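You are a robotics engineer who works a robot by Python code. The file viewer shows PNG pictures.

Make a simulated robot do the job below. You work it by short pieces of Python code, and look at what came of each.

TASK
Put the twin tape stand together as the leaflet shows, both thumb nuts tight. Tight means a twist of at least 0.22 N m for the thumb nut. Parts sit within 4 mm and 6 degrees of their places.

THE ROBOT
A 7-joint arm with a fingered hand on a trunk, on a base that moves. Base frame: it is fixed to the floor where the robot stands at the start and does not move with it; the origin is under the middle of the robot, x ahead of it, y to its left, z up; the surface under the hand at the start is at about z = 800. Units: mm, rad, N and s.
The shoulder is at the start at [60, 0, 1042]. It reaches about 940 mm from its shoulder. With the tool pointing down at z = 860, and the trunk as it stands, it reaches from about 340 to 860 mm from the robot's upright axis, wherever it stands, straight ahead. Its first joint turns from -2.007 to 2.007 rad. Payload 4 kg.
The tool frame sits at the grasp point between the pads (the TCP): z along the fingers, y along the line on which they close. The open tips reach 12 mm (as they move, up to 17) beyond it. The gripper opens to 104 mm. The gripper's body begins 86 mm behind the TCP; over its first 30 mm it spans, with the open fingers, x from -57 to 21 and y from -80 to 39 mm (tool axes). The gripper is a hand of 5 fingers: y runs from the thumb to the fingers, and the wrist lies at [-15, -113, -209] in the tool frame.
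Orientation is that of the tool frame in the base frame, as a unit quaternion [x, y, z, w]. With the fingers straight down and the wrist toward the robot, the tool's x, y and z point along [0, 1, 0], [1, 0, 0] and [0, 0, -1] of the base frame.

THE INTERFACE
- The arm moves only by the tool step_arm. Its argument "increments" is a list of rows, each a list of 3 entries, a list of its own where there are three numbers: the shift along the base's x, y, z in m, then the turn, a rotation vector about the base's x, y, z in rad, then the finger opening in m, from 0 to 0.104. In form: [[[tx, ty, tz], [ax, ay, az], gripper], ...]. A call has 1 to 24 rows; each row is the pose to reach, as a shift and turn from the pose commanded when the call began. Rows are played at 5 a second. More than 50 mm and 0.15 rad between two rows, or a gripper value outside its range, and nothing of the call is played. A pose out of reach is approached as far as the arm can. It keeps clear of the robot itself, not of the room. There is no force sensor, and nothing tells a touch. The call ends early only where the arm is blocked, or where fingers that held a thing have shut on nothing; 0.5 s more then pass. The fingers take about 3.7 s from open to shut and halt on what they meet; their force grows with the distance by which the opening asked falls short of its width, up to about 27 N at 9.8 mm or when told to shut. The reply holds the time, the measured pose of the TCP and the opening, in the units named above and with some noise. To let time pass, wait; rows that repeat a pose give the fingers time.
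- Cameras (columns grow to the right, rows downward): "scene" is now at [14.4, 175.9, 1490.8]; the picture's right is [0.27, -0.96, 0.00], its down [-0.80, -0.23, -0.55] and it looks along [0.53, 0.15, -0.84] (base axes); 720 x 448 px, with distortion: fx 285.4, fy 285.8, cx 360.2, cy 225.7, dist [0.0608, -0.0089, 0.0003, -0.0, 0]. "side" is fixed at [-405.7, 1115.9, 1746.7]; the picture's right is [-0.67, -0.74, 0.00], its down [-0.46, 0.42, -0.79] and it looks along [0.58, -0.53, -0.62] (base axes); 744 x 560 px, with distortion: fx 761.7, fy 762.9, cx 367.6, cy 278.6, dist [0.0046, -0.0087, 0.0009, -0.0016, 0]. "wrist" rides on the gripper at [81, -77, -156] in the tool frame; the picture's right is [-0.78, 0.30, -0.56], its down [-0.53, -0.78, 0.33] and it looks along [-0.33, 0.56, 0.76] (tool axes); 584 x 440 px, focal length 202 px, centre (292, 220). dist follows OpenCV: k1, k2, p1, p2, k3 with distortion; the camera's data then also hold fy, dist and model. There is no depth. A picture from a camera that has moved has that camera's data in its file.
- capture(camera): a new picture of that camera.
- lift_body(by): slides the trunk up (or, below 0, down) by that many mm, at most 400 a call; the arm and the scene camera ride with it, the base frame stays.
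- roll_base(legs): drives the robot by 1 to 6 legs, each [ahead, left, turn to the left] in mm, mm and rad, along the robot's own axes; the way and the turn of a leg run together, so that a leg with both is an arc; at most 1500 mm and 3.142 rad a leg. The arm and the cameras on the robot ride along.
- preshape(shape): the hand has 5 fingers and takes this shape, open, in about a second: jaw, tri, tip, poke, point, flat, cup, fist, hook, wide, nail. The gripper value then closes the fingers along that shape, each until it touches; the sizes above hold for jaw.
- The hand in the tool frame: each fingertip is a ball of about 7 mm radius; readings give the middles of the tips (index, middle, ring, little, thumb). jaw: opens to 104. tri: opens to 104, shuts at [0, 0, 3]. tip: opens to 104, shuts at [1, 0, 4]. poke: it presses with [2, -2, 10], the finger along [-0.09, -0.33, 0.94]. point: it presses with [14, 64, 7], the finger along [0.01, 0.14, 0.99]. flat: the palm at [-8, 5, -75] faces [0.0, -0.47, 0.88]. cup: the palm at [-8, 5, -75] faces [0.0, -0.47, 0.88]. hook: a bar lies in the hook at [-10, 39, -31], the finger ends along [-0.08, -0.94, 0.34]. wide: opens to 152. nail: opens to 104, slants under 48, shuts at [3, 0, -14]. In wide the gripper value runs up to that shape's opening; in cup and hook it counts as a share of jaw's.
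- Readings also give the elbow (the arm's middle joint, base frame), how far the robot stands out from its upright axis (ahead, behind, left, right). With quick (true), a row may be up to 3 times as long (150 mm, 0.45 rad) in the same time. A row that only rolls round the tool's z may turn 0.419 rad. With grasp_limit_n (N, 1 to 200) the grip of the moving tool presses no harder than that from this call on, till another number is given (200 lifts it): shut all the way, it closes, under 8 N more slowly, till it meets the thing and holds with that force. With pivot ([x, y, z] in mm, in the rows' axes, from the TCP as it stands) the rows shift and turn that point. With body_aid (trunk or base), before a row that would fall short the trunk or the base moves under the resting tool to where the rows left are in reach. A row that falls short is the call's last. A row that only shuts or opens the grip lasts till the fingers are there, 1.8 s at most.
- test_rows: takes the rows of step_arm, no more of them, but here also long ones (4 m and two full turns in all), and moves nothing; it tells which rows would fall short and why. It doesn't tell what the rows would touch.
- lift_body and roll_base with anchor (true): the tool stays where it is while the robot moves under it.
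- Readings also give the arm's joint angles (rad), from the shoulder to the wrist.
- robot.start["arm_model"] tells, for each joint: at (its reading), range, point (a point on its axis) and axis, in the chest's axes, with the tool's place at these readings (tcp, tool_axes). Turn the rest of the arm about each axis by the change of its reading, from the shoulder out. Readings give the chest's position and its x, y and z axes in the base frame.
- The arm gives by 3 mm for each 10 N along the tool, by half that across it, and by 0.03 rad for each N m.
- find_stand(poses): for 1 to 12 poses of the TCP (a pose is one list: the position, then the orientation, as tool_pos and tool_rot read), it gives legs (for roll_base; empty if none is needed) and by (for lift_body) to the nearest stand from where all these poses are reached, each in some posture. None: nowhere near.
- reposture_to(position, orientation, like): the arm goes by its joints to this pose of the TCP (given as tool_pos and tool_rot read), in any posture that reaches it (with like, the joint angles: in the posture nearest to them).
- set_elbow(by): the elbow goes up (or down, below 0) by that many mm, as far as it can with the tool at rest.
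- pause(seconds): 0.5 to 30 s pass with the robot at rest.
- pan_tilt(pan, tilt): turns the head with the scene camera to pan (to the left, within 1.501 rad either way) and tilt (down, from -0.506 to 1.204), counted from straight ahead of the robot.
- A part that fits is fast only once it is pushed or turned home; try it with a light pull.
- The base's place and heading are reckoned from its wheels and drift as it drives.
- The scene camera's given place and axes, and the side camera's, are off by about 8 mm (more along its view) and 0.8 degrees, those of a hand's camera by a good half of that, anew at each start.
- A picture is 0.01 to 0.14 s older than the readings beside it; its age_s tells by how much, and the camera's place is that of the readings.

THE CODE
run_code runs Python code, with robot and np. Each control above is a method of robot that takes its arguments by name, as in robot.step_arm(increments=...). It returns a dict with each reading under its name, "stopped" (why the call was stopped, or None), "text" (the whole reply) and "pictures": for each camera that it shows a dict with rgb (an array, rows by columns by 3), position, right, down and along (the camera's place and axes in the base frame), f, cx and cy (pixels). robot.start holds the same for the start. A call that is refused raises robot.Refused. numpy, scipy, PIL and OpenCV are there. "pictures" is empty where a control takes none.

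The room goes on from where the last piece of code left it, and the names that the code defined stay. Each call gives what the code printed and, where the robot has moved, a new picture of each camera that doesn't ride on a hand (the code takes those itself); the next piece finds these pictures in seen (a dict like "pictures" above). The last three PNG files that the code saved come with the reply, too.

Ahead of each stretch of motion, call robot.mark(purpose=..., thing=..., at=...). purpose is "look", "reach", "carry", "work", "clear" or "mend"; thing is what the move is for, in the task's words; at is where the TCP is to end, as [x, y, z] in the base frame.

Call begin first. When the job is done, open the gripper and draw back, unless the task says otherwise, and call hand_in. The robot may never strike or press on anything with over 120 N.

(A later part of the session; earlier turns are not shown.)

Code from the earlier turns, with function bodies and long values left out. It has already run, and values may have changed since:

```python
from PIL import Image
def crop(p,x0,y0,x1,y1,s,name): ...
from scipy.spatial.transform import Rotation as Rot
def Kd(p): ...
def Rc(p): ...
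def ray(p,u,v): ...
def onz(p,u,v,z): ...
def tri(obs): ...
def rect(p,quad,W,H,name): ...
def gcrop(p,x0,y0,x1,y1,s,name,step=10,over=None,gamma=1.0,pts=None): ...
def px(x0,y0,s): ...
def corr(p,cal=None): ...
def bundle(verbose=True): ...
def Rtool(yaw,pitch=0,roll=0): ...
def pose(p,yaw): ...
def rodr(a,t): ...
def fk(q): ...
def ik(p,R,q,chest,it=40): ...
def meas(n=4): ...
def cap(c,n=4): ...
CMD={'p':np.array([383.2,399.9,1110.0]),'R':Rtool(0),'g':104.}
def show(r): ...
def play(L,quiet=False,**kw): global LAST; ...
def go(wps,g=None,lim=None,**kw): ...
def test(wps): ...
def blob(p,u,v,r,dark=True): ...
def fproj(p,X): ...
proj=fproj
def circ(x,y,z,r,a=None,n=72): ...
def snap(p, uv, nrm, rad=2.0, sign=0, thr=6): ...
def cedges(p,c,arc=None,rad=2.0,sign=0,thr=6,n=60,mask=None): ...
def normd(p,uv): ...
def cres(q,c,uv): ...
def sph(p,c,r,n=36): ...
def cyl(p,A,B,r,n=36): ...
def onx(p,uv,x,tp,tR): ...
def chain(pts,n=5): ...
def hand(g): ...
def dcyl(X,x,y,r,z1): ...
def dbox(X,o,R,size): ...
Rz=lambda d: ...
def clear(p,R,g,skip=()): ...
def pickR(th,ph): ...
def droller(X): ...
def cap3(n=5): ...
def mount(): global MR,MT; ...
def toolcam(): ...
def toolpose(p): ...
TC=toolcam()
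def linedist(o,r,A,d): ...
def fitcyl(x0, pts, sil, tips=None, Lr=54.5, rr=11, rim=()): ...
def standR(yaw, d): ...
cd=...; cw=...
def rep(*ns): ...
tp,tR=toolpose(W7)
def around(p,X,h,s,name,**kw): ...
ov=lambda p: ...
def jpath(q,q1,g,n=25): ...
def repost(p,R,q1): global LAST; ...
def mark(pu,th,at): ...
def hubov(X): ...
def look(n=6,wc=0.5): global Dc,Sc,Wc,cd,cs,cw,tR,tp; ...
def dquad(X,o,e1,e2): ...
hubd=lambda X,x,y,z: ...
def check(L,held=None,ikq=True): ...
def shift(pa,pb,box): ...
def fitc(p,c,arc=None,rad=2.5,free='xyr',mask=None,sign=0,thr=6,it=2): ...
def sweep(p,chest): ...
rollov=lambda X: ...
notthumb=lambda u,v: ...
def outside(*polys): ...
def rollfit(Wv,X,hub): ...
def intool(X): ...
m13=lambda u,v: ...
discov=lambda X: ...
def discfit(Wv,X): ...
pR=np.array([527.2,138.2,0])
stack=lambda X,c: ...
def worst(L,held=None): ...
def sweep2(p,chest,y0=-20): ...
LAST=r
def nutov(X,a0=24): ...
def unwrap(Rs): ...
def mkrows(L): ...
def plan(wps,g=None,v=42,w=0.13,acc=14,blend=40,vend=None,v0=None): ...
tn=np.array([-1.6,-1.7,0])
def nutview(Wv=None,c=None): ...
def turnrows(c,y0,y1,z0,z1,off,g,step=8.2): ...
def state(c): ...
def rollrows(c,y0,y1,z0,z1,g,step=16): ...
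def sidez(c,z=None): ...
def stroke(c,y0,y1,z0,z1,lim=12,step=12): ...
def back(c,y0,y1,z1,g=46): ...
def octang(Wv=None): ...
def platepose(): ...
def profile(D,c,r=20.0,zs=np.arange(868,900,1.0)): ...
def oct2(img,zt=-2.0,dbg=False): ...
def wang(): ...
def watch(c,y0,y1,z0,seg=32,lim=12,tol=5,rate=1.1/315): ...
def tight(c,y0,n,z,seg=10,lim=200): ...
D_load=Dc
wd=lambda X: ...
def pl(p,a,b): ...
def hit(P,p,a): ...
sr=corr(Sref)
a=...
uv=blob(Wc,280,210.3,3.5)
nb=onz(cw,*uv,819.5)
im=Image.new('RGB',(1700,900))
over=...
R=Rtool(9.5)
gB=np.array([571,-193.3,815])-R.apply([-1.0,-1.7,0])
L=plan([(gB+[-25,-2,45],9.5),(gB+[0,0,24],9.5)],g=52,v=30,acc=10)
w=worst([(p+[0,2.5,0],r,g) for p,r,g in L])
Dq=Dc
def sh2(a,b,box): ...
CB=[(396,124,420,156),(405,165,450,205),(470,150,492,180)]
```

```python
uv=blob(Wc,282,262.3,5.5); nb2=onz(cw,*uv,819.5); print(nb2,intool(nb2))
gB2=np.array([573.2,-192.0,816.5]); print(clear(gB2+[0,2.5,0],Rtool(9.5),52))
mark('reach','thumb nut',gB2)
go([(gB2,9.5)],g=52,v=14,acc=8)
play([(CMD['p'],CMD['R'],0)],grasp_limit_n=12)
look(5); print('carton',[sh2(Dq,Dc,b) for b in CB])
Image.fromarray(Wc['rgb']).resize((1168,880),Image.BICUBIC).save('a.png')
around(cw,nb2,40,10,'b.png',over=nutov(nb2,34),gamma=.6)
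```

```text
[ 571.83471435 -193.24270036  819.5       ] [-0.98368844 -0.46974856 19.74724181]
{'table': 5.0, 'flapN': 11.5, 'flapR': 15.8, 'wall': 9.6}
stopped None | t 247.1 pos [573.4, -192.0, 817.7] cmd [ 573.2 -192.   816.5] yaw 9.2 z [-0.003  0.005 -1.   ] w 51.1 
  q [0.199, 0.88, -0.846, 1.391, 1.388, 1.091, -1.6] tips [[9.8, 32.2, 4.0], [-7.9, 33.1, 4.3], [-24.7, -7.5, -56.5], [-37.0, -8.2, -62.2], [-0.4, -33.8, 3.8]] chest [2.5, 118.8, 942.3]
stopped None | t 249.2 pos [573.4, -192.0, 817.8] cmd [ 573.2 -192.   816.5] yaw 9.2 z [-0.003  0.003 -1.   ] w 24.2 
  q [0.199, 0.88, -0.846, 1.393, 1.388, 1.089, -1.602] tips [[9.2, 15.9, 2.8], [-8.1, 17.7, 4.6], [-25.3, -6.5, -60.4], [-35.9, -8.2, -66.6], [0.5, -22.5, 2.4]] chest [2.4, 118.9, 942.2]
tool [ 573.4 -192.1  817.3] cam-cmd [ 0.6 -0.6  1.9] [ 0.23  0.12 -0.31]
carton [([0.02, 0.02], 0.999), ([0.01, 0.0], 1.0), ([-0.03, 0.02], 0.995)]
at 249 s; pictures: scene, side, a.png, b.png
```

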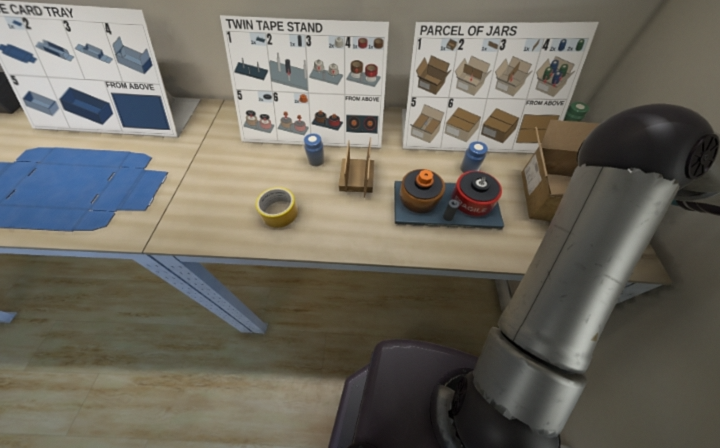

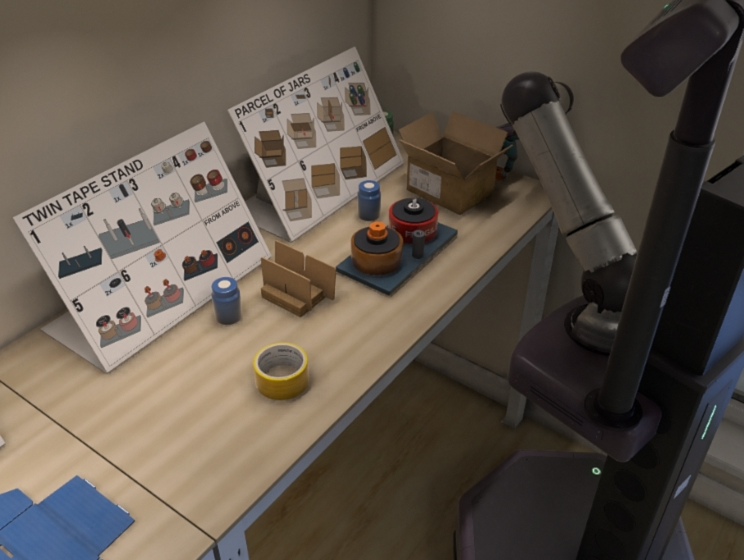

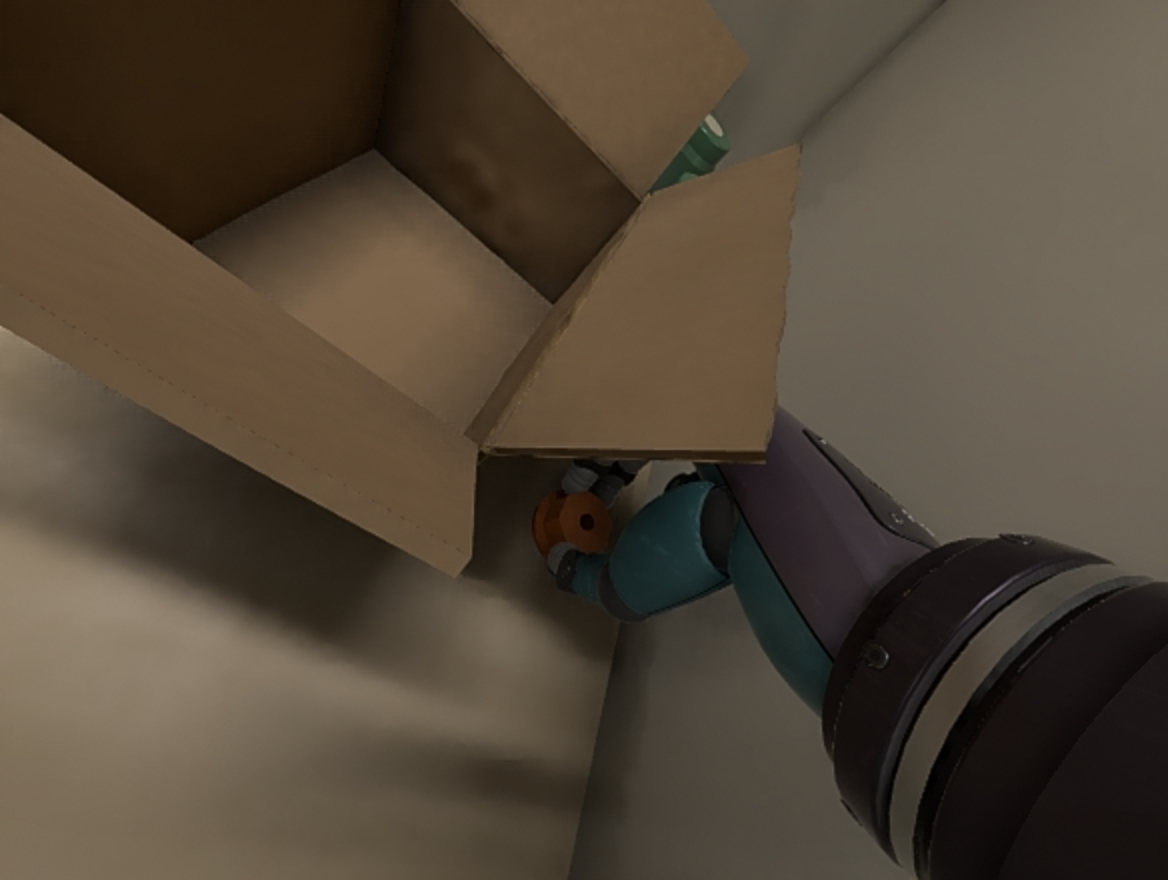

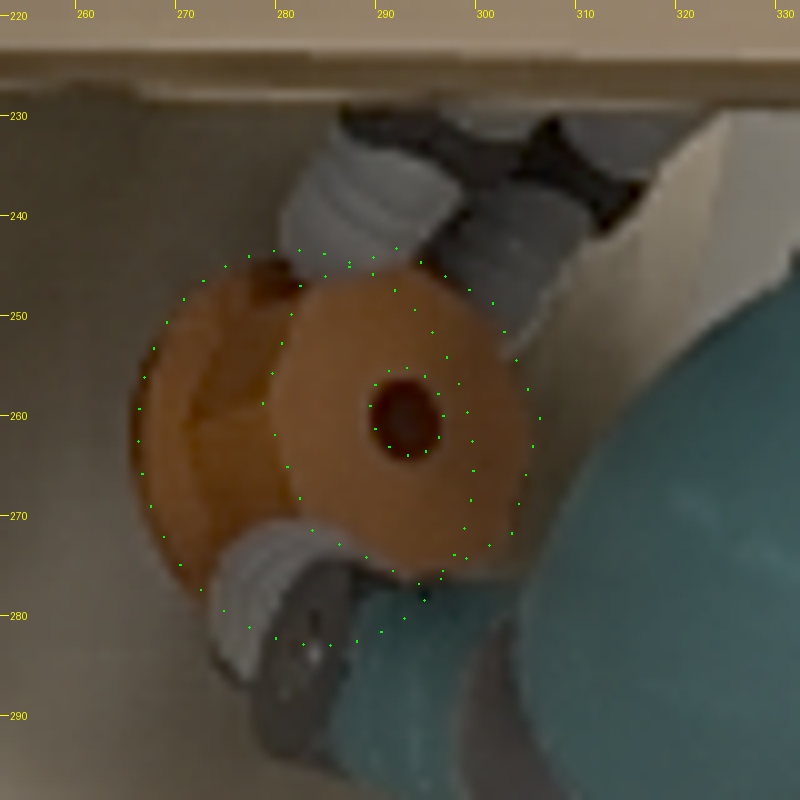

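```python
print(tn, blob(Wc,293,260.4,5.5))
held=np.vstack([circ(-1.6,-1.7,18,20,n=12)])
cR=np.array([526.8,138.7])
def onax(yaw,z,c=cR): return np.array([*c,z])-Rtool(yaw).apply([tn[0],tn[1],0])
for ye in (150,165,172):
    wps=[(gB2+[-4,0,30],9.5),([455,-203,905],9),([412,-110,950],25),([425,40,965],85),(onax(ye,945)+[-25,-8,0],ye-15),(onax(ye,925),ye)]
    L=plan(wps,g=0,blend=45,w=.14)
    print(ye,len(L),worst([(p+[0,2.5*(p[1]<0),0],r,g) for p,r,g in L],held))
    print(robot.test_rows(increments=mkrows(L[1::2]+L[-1:]))['text'])
check(L,held)
```

```text
[-1.6 -1.7  0. ] (np.float64(293.09720802149553), np.float64(260.5535105977399))
150 26 {'table': 18.8, 'flapR': 9.7, 'wall': 10.0, 'held-table': 12.3, 'flapN': 11.3, 'held-stackR': 14.8, 'stackR': 19.1}
every row is in reach
fingertips at the last pose, as now bent (base frame): [[507.0, 138.0, 923.0], [514.0, 154.0, 922.0], [544.0, 155.0, 987.0], [550.0, 164.0, 993.0], [544.0, 125.0, 923.0]]
165 28 {'table': 18.7, 'flapR': 9.7, 'wall': 10.0, 'held-table': 12.2, 'flapN': 11.2, 'held-stackR': 14.7, 'stackR': 19.2}
every row is in reach
fingertips at the last pose, as now bent (base frame): [[508.0, 133.0, 923.0], [510.0, 150.0, 922.0], [539.0, 159.0, 987.0], [542.0, 169.0, 993.0], [546.0, 130.0, 923.0]]
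172 29 {'table': 18.6, 'flapR': 9.6, 'wall': 10.0, 'held-table': 12.1, 'flapN': 11.2, 'held-stackR': 14.7, 'stackR': 19.2}
every row is in reach
fingertips at the last pose, as now bent (base frame): [[508.0, 131.0, 923.0], [509.0, 148.0, 922.0], [536.0, 160.0, 987.0], [538.0, 171.0, 993.0], [547.0, 132.0, 923.0]]
[ 571. -192.  830.] {'table': 18.6, 'flapR': 16.0, 'wall': 7.5} {'table': 12} [ 0.19  0.85 -0.85  1.4   1.36  1.09 -1.59]
[ 557. -193.  852.] {'flapR': 14.0, 'wall': 9.2} {} [ 0.19  0.8  -0.87  1.42  1.32  1.12 -1.58]
[ 521. -197.  871.] {'flapR': 12.1, 'wall': 13.2} {} [ 0.2   0.72 -0.89  1.5   1.28  1.14 -1.62]
[ 485. -200.  890.] {'flapR': 18.1, 'wall': 17.9} {} [ 0.2   0.63 -0.92  1.57  1.23  1.17 -1.66]
[ 453. -189.  909.] {} {} [ 0.19  0.54 -0.95  1.64  1.16  1.2  -1.69]
[ 437. -163.  924.] {'flapN': 14.8} {} [ 0.14  0.45 -0.97  1.69  1.08  1.23 -1.72]
[ 424. -136.  937.] {'flapN': 19.0} {} [ 0.08  0.36 -0.98  1.74  1.    1.24 -1.73]
[ 415. -111.  947.] {} {} [ 0.03  0.29 -0.97  1.77  0.94  1.26 -1.75]
[414. -90. 952.] {} {} [ 0.01  0.27 -0.94  1.77  0.9   1.31 -1.8 ]
[415. -73. 954.] {} {} [ 0.01  0.26 -0.91  1.76  0.88  1.36 -1.86]
[417. -55. 956.] {} {} [ 0.    0.26 -0.87  1.74  0.85  1.41 -1.91]
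[418. -37. 957.] {} {} [-0.    0.26 -0.83  1.73  0.83  1.45 -1.97]
[420. -19. 959.] {} {} [-0.01  0.27 -0.79  1.71  0.81  1.5  -2.02]
[421.  -2. 961.] {} {} [-0.02  0.27 -0.74  1.69  0.78  1.54 -2.07]
[423.  16. 963.] {} {} [-0.02  0.27 -0.69  1.68  0.75  1.58 -2.12]
[425.  33. 964.] {} {} [-0.03  0.28 -0.64  1.65  0.73  1.61 -2.16]
[430.  46. 963.] {} {} [-0.02  0.31 -0.59  1.61  0.7   1.66 -2.22]
[438.  55. 962.] {} {} [-0.01  0.35 -0.53  1.56  0.67  1.7  -2.29]
[446.  65. 959.] {} {} [ 0.01  0.38 -0.46  1.51  0.64  1.74 -2.35]
[454.  74. 957.] {} {} [ 0.02  0.42 -0.39  1.46  0.59  1.78 -2.4 ]
[461.  83. 955.] {} {} [ 0.04  0.45 -0.31  1.41  0.54  1.81 -2.46]
[469.  93. 953.] {} {} [ 0.06  0.49 -0.23  1.35  0.49  1.84 -2.51]
[477. 102. 951.] {} {} [ 0.07  0.52 -0.14  1.3   0.42  1.87 -2.56]
[485. 111. 949.] {} {} [ 0.08  0.56 -0.06  1.25  0.35  1.9  -2.61]
[493. 121. 947.] {} {} [ 0.1   0.6   0.04  1.19  0.27  1.93 -2.66]
[502. 128. 943.] {} {'stackR': 25} [ 0.11  0.64  0.13  1.14  0.18  1.96 -2.71]
[513. 133. 935.] {'stackR': 23.6} {'stackR': 17} [ 0.12  0.69  0.22  1.08  0.08  1.98 -2.77]
[521. 136. 928.] {'stackR': 18.1} {'stackR': 15} [ 0.13  0.74  0.3   1.05 -0.    2.   -2.8 ]
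[525. 137. 925.] {'stackR': 16.5} {'stackR': 16} [ 0.16  0.76  0.37  1.03 -0.06  2.01 -2.81]
at 249 s; pictures: scene, side
```

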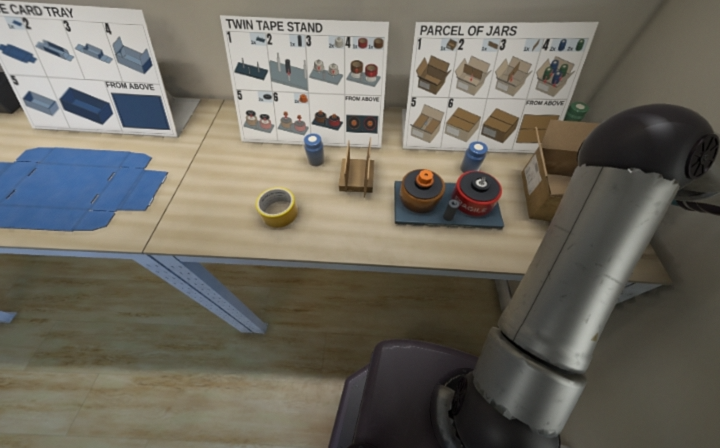

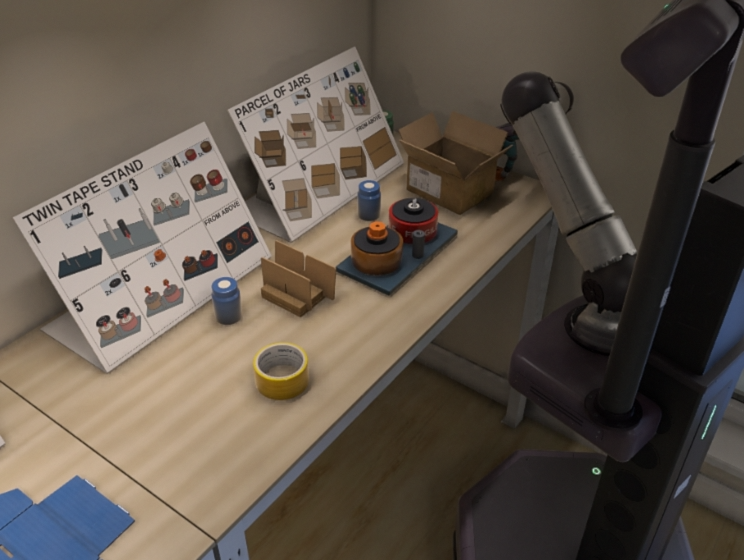

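```python
ye=170
wps=[(gB2+[-4,0,30],9.5),([447,-204,905],9),([402,-110,945],28),([425,40,962],85),(onax(ye,945)+[-25,-8,0],ye-18),(onax(ye,924),ye)]
F=[(CMD['p'],CMD['R'],0)]+plan(wps,g=0,blend=45,v=2,w=2*.14/42,acc=2)
cost=np.r_[0,np.cumsum([max(np.linalg.norm(b[0]-a[0])/42,(b[1]*a[1].inv()).magnitude()/.146) for a,b in zip(F,F[1:])])]
print(cost[-1])
st=np.r_[.35,.7,np.ones(int(np.ceil(cost[-1]-2.1))),.7,.35]; ss=np.cumsum(st)/st.sum()*cost[-1]
from scipy.spatial.transform import Slerp
SL=Slerp(cost,Rot.concatenate([f[1] for f in F])); PP=np.array([f[0] for f in F])
L=[(np.array([np.interp(s,cost,PP[:,j]) for j in range(3)]),SL(min(s,cost[-1])),0) for s in ss]
w=worst([(p+[0,2.5*(p[1]<0),0],r,g) for p,r,g in F[8::3]],held); print(len(L),w); assert min(w.values())>8
mark('carry','thumb nut',onax(ye,906))
k=max(0,len(L)-24)
if k: play(L[:k]); print(blob(cap('wrist',2),293,260.4,5.5))
play(L[k:]); 
state(pR); print('carton',[sh2(Dq,Dc,b) for b in CB])
```

```text
23.255961293918677
26 {'table': 20.8, 'flapR': 9.7, 'wall': 10.0, 'held-table': 14.3, 'flapN': 18.0, 'held-stackR': 13.9, 'stackR': 18.6}
stopped None | t 250.1 pos [556.5, -194.3, 854.8] cmd [ 556.  -193.3  852.8] yaw 9.2 z [-0.003  0.003 -1.   ] w 24.7 
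  q [0.192, 0.801, -0.876, 1.415, 1.325, 1.129, -1.574] tips [[8.3, 15.6, 2.9], [-8.1, 17.7, 4.6], [-24.9, -5.3, -64.5], [-36.8, -5.7, -70.9], [0.2, -21.3, 2.7]] chest [2.3, 118.9, 942.2]
(np.float64(293.23541132801074), np.float64(260.64889039320224))
stopped None | t 256.4 pos [525.6, 136.7, 925.1] cmd [524.8 137.4 924. ] yaw 170.0 z [ 0.002  0.001 -1.   ] w 23.7 
  q [0.026, 0.731, 0.091, 1.035, 0.089, 2.004, -2.897] tips [[9.7, 14.7, 3.1], [-8.1, 17.7, 4.6], [-25.0, -4.0, -65.0], [-36.8, -5.7, -70.9], [0.2, -21.3, 2.7]] chest [1.3, 119.3, 942.3]
tool [525.  136.3 924.9] cam-cmd [-0.4 -1.5  0.8] [ 0.09 -0.13  0.1 ]
disc in tool [-3.13 -0.75 55.96]
hole px [293.63 261.32] disc (array([526.41976273, 139.37037432, 868.99268875,  46.        ]), 62, 0.09)
carton [None, ([2.26, 2.0], 0.448), ([-0.02, 0.02], 0.985)]
at 256 s; pictures: scene, side, a.png
```

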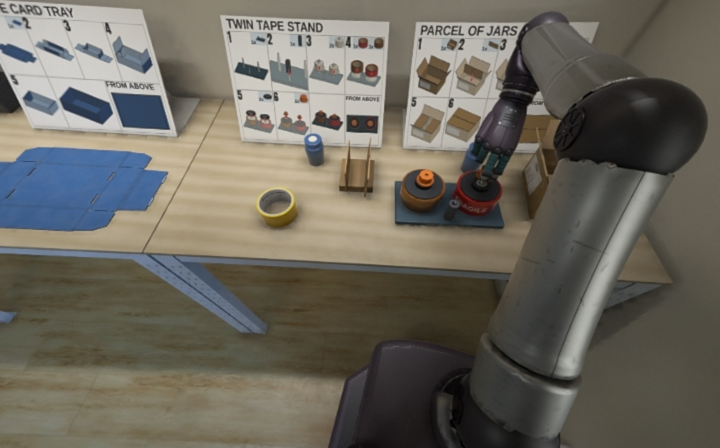

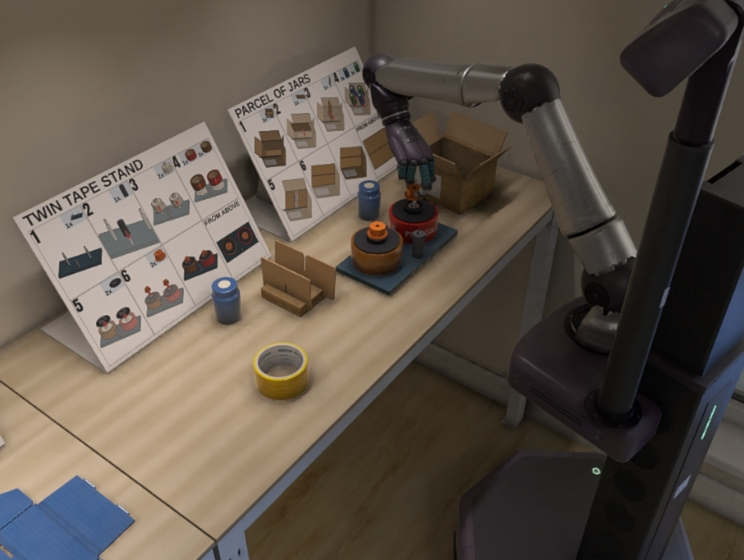

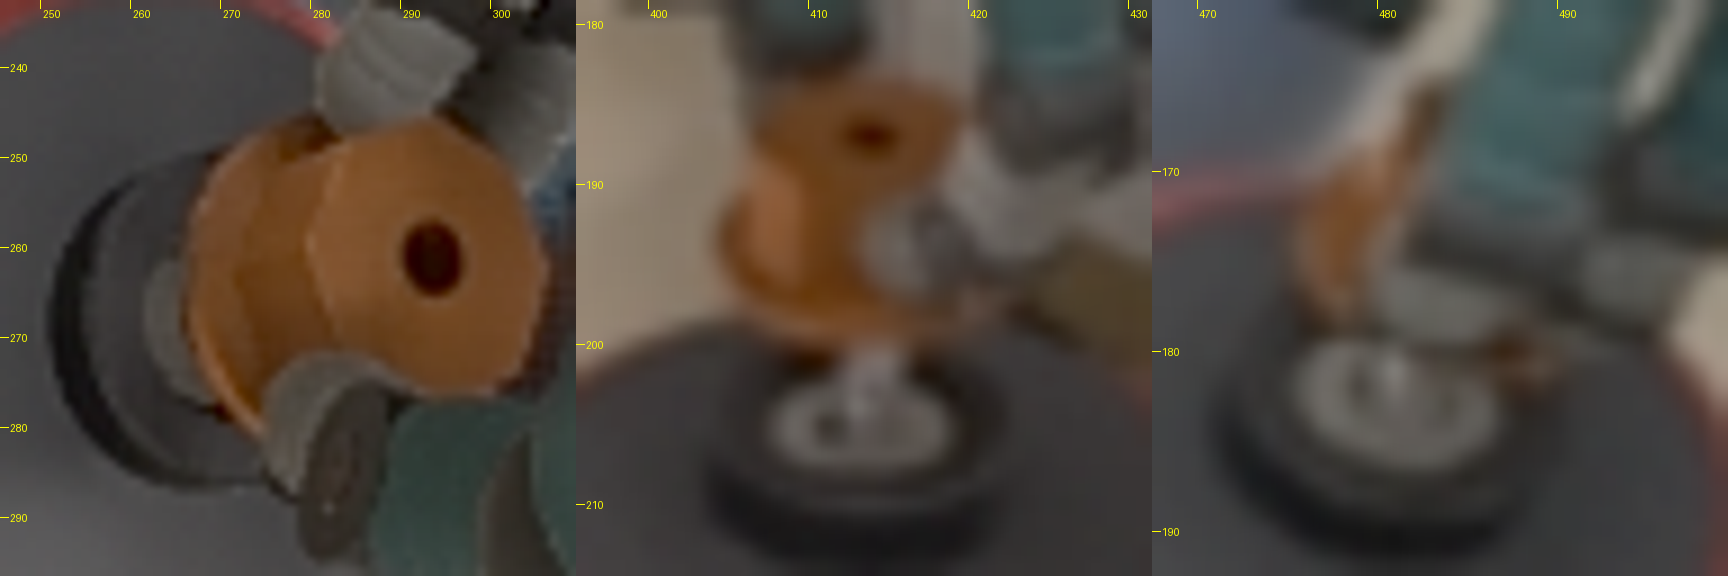

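```python
q=corr(TC)
def holetool(uv,zt): r=ray(q,*uv); return q['position']+r*(zt-q['position'][2])/r[2]
for zt in (-2,-1,0): h=holetool((293.63,261.32),zt); print(zt,h.round(2),(tp+tR.apply(h)).round(2))
print('side',sidez([525.9,139.4],926))
print('left refs',holetool((294.26,257.2),-2.7).round(2),holetool((294.5,257.72),-2.3).round(2),holetool((293.48,257.76),-.6).round(2))
ax=[np.linspace([525.9,139.4,880],[525.9,139.4,930],26),circ(525.9,139.4,907,20,n=40),circ(525.9,139.4,926,16,n=24)]
im=Image.new('RGB',(1600,800))
im.paste(gcrop(cd,394,178,434,218,20,None,over=ax,gamma=.6),(0,0))
ax=[np.linspace([527,138,880],[527,138,898],10),circ(527,138,907,20,n=40),circ(527,138,880,12,n=24),circ(527,138,880,21,n=40)]
im.paste(gcrop(cw,245,235,310,300,12.3,None,over=ax,gamma=.6),(800,0)); im.save('a.png')
print(fitc(Wc,[527,138,880,21.0],arc=(0,80),rad=2,free='xy'))
```

```text
-2 [-1.89 -2.95 -2.  ] [528.24 137.68 926.96]
-1 [-2.44 -2.48 -1.  ] [527.86 138.31 925.96]
0 [-3. -2.  0.] [527.49 138.94 924.96]
side [526.83 140.29 923.3 ]
left refs [-0.79  0.77 -2.7 ] [-1.44  0.63 -2.3 ] [-1.31  0.88 -0.6 ]
(array([528.63306649, 135.66527848, 880.        ,  21.        ]), 48, 0.21)
at 256 s; pictures: a.png
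```

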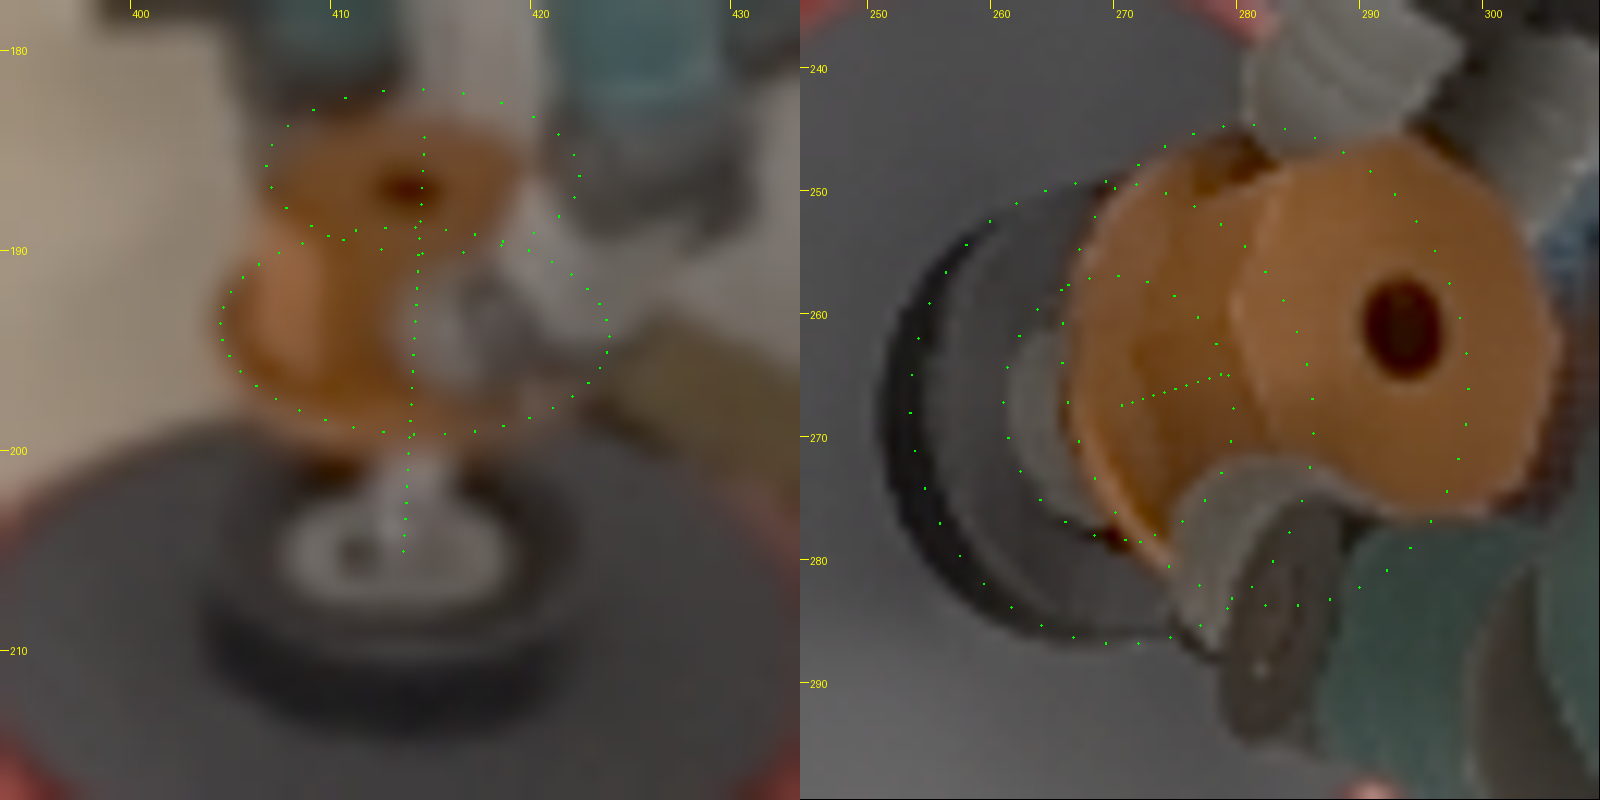

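```python
p0=CMD['p']+[-.9,-.5,0]
mark('carry','thumb nut',[p0[0],p0[1],905])
play([(np.array([p0[0],p0[1],z]),Rtool(170),0) for z in (920,917,914.5,912)])
h=blob(cap('wrist',3),293.6,261.3,5.5); print(h)
if np.hypot(h[0]-293.63,h[1]-261.32)<0.9:
    play([(np.array([p0[0],p0[1],z]),Rtool(170),0) for z in (909,906.5,904.5)])
state(pR); print(sidez([525.9,139.4]),wang())
```

```text
stopped None | t 257.6 pos [524.2, 134.8, 912.9] cmd [523.9 136.9 912. ] yaw 170.0 z [ 0.003 -0.    -1.   ] w 23.7 
  q [0.028, 0.735, 0.093, 1.063, 0.084, 1.972, -2.901] tips [[9.7, 14.7, 3.1], [-8.1, 17.7, 4.6], [-25.0, -4.0, -65.0], [-36.8, -5.7, -70.9], [0.2, -21.3, 2.7]] chest [1.3, 119.2, 942.3]
(np.float64(293.5784890469649), np.float64(261.3051601715005))
stopped None | t 258.7 pos [524.9, 136.2, 907.2] cmd [523.9 136.9 904.5] yaw 170.0 z [ 0.004 -0.002 -1.   ] w 23.7 
  q [0.03, 0.742, 0.094, 1.072, 0.082, 1.957, -2.902] tips [[9.7, 14.7, 3.1], [-8.2, 17.0, 3.3], [-25.0, -4.0, -65.0], [-36.8, -5.7, -70.9], [0.2, -21.3, 2.7]] chest [1.2, 119.2, 942.4]
tool [524.5 136.3 906.5] cam-cmd [ 0.2 -0.5  1.2] [ 0.06 -0.13  0.05]
disc in tool [-3.13 -1.76 38.22]
hole px [293.43 260.98] disc (array([526.87012516, 139.0995209 , 868.25920983,  46.        ]), 63, 0.17)
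[526.   139.49 905.89] (18.7, 0.48, 1.09)
at 259 s; pictures: scene, side, a.png
```

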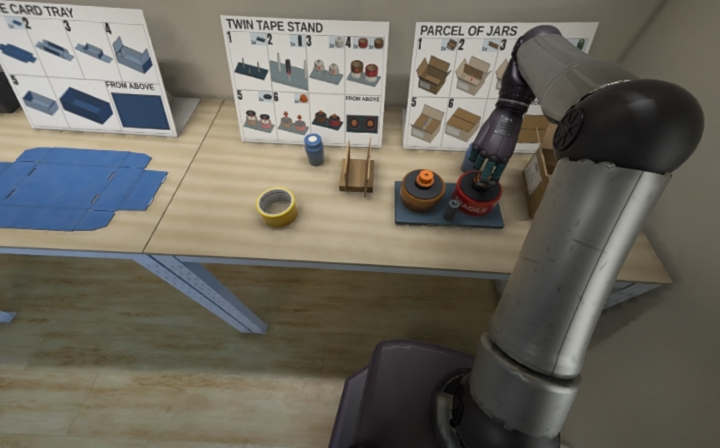

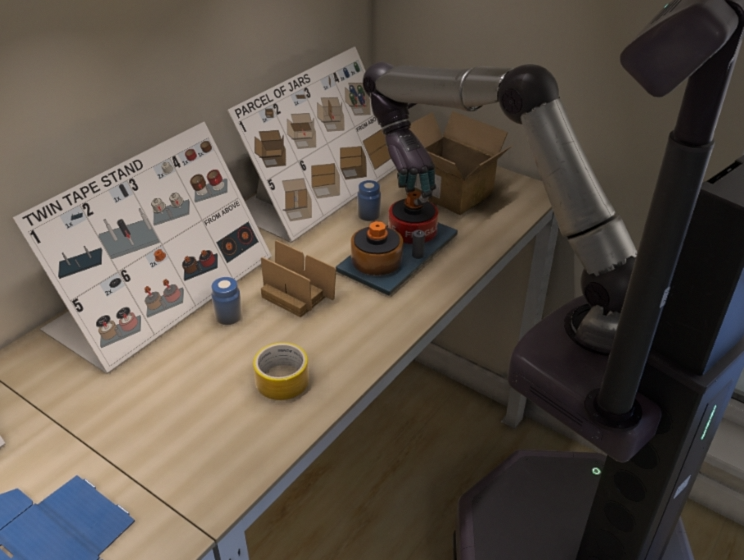

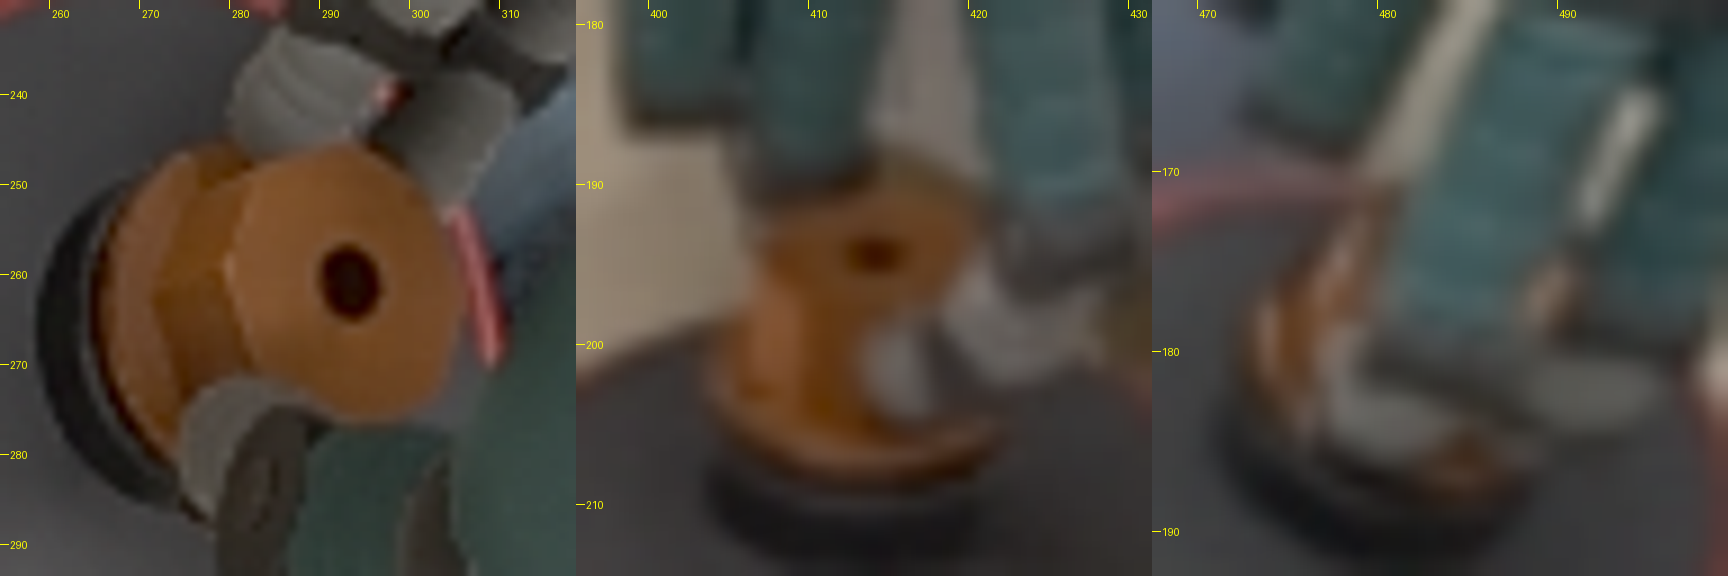

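```python
off=(-2.4,-2.3)
for y1 in (-190,-170,-145):
    L=turnrows(cR,170,y1,904.5,903.5,off,0,step=16); t=robot.test_rows(increments=mkrows(L))['text']; print(y1,t[:200],worst(L))
L=turnrows(cR,170,-145,904.5,903.5,off,0,step=8.2)
assert t.startswith('every')
mark('work','thumb nut',L[-1][0])
try:
    play(turnrows(cR,170,-145,904.5,903.5,off,0,step=13.2))
except robot.Refused as e:
    print('refused',e); play(L)
state(pR); print(wang())
P=profile(Dc,[525.9,139.4]); print(np.c_[np.arange(868,900,1.0),P].round(0)[5:22].tolist())
```

```text
-190 would fall short: row 23 (row 23: joint 6, 7 at its end (1 is at the shoulder); short by 1.0 mm and 0.105 rad; another posture of the arm reaches the last pose; with body_aid the robot looks for a pla {'stackR': 7.8}
-170 every row is in reach
fingertips at the last pose, as now bent (base frame): [[512.0, 123.0, 902.0], [507.0, 140.0, 901.0], [525.0, 160.0, 969.0], [525.0, 172.0, 975.0], [547.0, 139.0, 901.0]] {'stackR': 7.8}
-145 every row is in reach
fingertips at the last pose, as now bent (base frame): [[520.0, 118.0, 902.0], [508.0, 131.0, 901.0], [516.0, 157.0, 969.0], [511.0, 168.0, 975.0], [545.0, 147.0, 901.0]] {'stackR': 7.8}
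stopped None | t 264.1 pos [526.6, 135.3, 904.9] cmd [526.3 135.4 903.5] yaw -145.0 z [ 0.001 -0.003 -1.   ] w 23.3 
  q [-0.679, 0.888, -1.011, 1.171, 0.237, 1.866, 2.265] tips [[9.4, 14.2, 4.5], [-8.4, 18.1, 2.9], [-25.0, -4.0, -65.0], [-36.8, -5.7, -70.9], [-0.2, -20.6, 2.3]] chest [2.7, 120.8, 941.8]
tool [526.2 134.8 904.4] cam-cmd [-0.6 -1.1  0.5] [-0.14  0.07 -0.17]
disc in tool [-3.18 -2.26 37.39]
hole px [293.69 260.61] disc (array([525.15921995, 138.91948516, 868.03383254,  46.        ]), 56, 0.12)
(31.6, 0.18, 0.26)
[[873.0, 6.0, 5.0], [874.0, 6.0, 5.0], [875.0, 6.0, 5.0], [876.0, 6.0, 5.0], [877.0, 7.0, 6.0], [878.0, 9.0, 8.0], [879.0, 12.0, 10.0], [880.0, 16.0, 12.0], [881.0, 17.0, 11.0], [882.0, 17.0, 8.0], [883.0, 18.0, 5.0], [884.0, 22.0, 4.0], [885.0, 29.0, 5.0], [886.0, 37.0, 8.0], [887.0, 45.0, 10.0], [888.0, 49.0, 10.0], [889.0, 49.0, 7.0]]
at 264 s; pictures: scene, side, a.png
```

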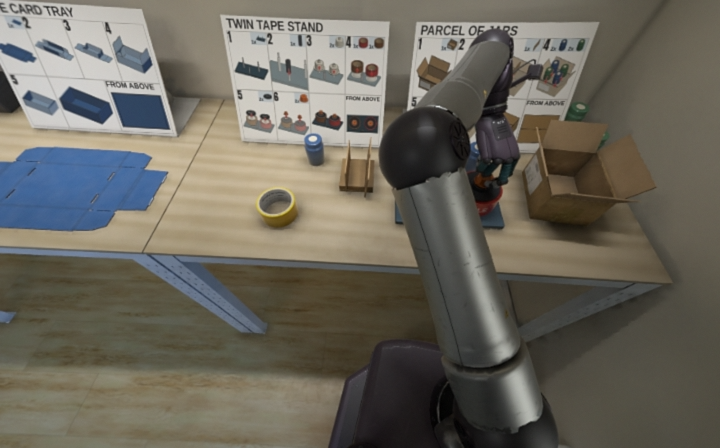

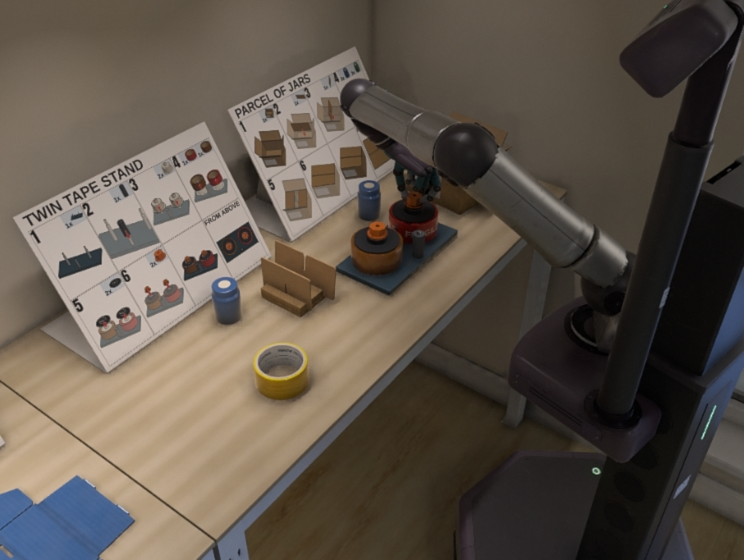

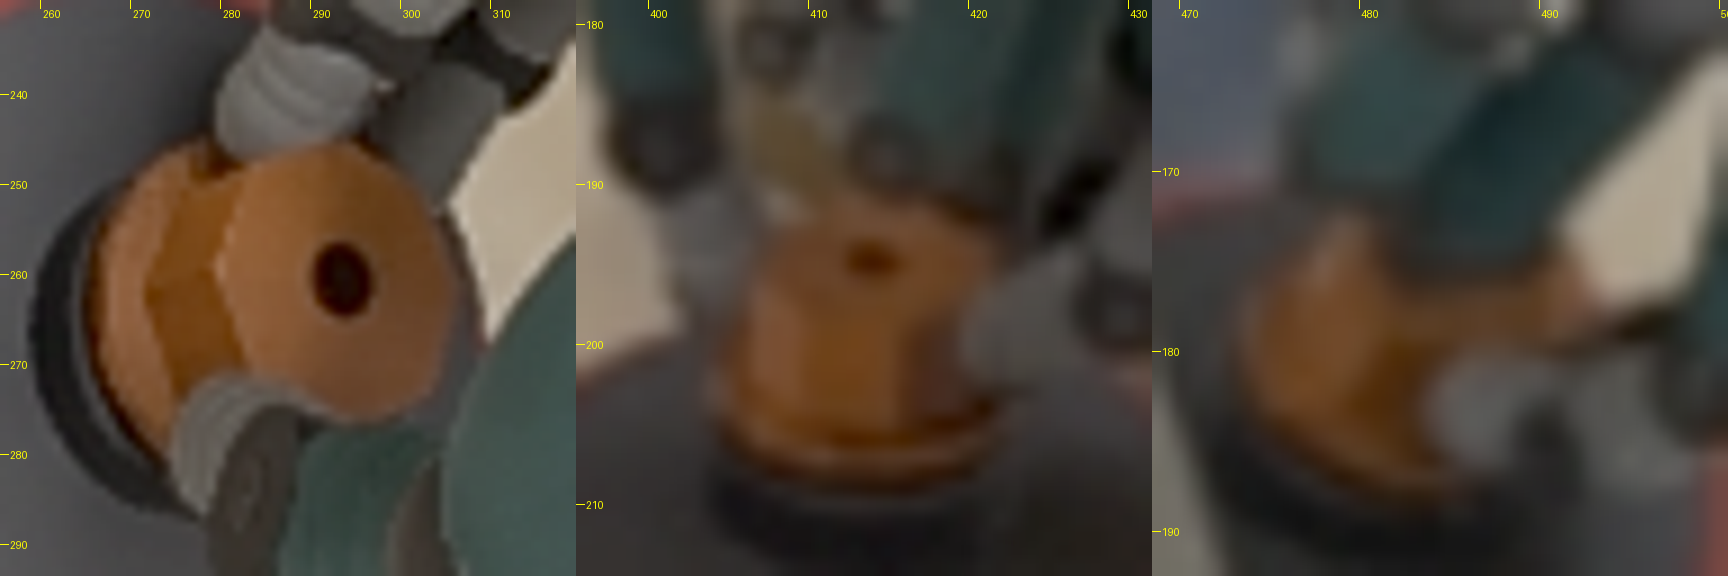

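```python
print(sidez([525.9,139.4],905))
PB=[(378,280,400,298),(330,260,348,278),(446,222,464,242)]
mark('work','thumb nut',[*cR,900.8])
back(cR,-145,173,903.0)
stroke(cR,173,-145,903.0,901.9,lim=12,step=14)
state(pR); a=wang(); z1=sidez([525.9,139.4],904); print(a,z1,[sh2(Dq,Dc,b) for b in PB])
if 15<a[0]<27 and z1[2]<904.9:
    y0=float(np.clip(170+21.5-a[0],168,173))
    back(cR,-145,y0,901.9)
    stroke(cR,y0,-145,901.9,900.8,lim=12,step=14)
    state(pR); a=wang(); print(a,sidez([525.9,139.4],903),[sh2(Dq,Dc,b) for b in PB])
P=profile(Dc,[525.9,139.4]); print(np.c_[np.arange(868,900,1.0),P].round(0)[5:22].tolist())
```

```text
[526.27 139.75 905.31]
Traceback (most recent call last):
  File "code108", line 4, in <module>
    back(cR,-145,173,903.0)
    ~~~~^^^^^^^^^^^^^^^^^^^
  File "code80", line 5, in back
    play([(CMD['p'],CMD['R'],g)],quiet=True); play(L)
                                              ~~~~^^^
  File "code9", line 28, in play
    r=robot.step_arm(increments=mkrows(part),**kw)
Refused: row 1 steps farther than a row can; nothing moved
at 265 s; pictures: scene, side
```

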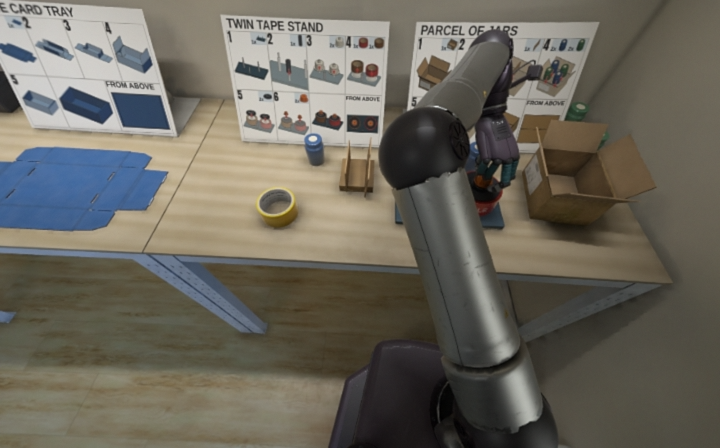

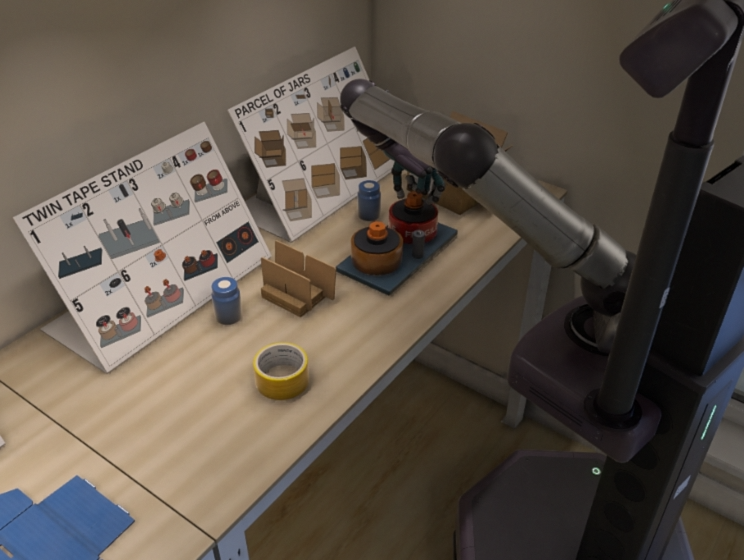

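```python
L=[(np.array([*cR,903.4]),Rtool(-137),46)]+[(np.array([*cR,903.4-.4*s]),Rtool(-137+310*s),46) for s in np.r_[np.arange(1,16),15.5]/15.5]
t=robot.test_rows(increments=mkrows(L))['text']; assert t.startswith('every'),t
play(L)
stroke(cR,173,-145,903.0,901.9,lim=12,step=14)
state(pR); a=wang(); z1=sidez([525.9,139.4],904); print(a,z1,[sh2(Dq,Dc,b) for b in PB])
if 15<a[0]<27 and z1[2]<904.9:
    y0=float(np.clip(170+21.5-a[0],168,173))
    back(cR,-145,y0,901.9)
    stroke(cR,y0,-145,901.9,900.8,lim=12,step=14)
    state(pR); a=wang(); print(a,sidez([525.9,139.4],903),[sh2(Dq,Dc,b) for b in PB])
P=profile(Dc,[525.9,139.4]); print(np.c_[np.arange(868,900,1.0),P].round(0)[5:22].tolist())
```

```text
stopped None | t 269.8 pos [526.2, 138.7, 904.4] cmd [526.8 138.7 903. ] yaw 172.9 z [ 0.     0.003 -1.   ] w 46.6 
  q [0.028, 0.754, 0.117, 1.059, 0.049, 1.965, -2.932] tips [[7.6, 30.1, 3.5], [-9.3, 30.2, 3.4], [-24.8, -7.4, -56.3], [-36.4, -7.7, -61.4], [-0.4, -31.4, 3.6]] chest [2.5, 118.7, 940.2]
gripped 25.8 [[8.4, 19.2, 4.3], [-7.8, 18.1, 2.0], [-24.7, -7.0, -60.9], [-35.7, -7.6, -67.3], [-0.6, -19.5, 3.4]]
stopped None | t 277.0 pos [527.1, 137.5, 902.8] cmd [526.8 138.7 901.9] yaw -145.1 z [-0.001 -0.002 -1.   ] w 24.5 
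  q [-0.679, 0.881, -0.988, 1.175, 0.23, 1.861, 2.283] tips [[9.3, 17.3, 4.0], [-8.8, 18.3, 2.2], [-25.8, -3.5, -65.0], [-37.5, -6.8, -71.3], [0.7, -19.4, 3.3]] chest [3.6, 119.7, 941.6]
tool [526.3 137.  902.6] cam-cmd [-1.4 -2.1  0.4] [-0.15 -0.04 -0.13]
disc in tool [-0.23 -0.66 33.95]
hole px [293.05 257.42] disc (array([526.6856481 , 137.51663608, 868.55388362,  46.        ]), 62, 0.16)
(25.0, 0.25, 0.26) [525.97 139.47 903.69] [([0.15, -0.23], 0.967), ([-0.09, -0.12], 0.982), ([-0.11, -0.08], 0.991)]
stopped None | t 282.8 pos [526.7, 137.9, 903.2] cmd [526.8 138.7 901.9] yaw 167.7 z [-0.001  0.004 -1.   ] w 46.5 
  q [0.049, 0.752, 0.124, 1.063, 0.093, 1.951, -2.854] tips [[9.9, 30.3, 3.6], [-7.7, 30.4, 2.9], [-25.1, -7.4, -55.7], [-36.5, -7.8, -61.6], [1.0, -31.7, 3.1]] chest [1.3, 118.9, 940.9]
gripped 24.8 [[9.6, 18.0, 4.1], [-7.9, 18.7, 4.1], [-25.2, -7.5, -61.1], [-35.5, -7.9, -66.8], [0.1, -20.5, 3.0]]
stopped None | t 290.1 pos [527.4, 138.1, 903.0] cmd [526.8 138.7 900.8] yaw -145.2 z [ 0.003 -0.006 -1.   ] w 22.6 
  q [-0.668, 0.871, -0.96, 1.173, 0.211, 1.857, 2.3] tips [[9.1, 19.5, 3.9], [-8.5, 19.2, 3.8], [-25.2, -4.3, -65.3], [-37.0, -5.3, -71.0], [-0.1, -20.4, 2.5]] chest [2.3, 119.9, 941.2]
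tool [525.7 137.8 902.2] cam-cmd [-2.8 -1.2  0.6] [-0.37 -0.02 -0.19]
disc in tool [-0.18 -0.84 33.31]
hole px [292.49 257.51] disc (array([526.27495449, 138.21113965, 868.83025405,  46.        ]), 61, 0.13)
(19.2, 0.37, 0.28) [525.58 139.1  903.08] [([0.13, -0.23], 0.967), ([-0.07, -0.11], 0.982), ([-0.12, -0.06], 0.993)]
[[873.0, 6.0, 6.0], [874.0, 6.0, 6.0], [875.0, 6.0, 6.0], [876.0, 7.0, 6.0], [877.0, 8.0, 6.0], [878.0, 10.0, 7.0], [879.0, 14.0, 9.0], [880.0, 18.0, 10.0], [881.0, 22.0, 9.0], [882.0, 25.0, 7.0], [883.0, 30.0, 7.0], [884.0, 37.0, 8.0], [885.0, 44.0, 9.0], [886.0, 49.0, 9.0], [887.0, 51.0, 6.0], [888.0, 52.0, 4.0], [889.0, 55.0, 4.0]]
at 290 s; pictures: scene, side, a.png
```

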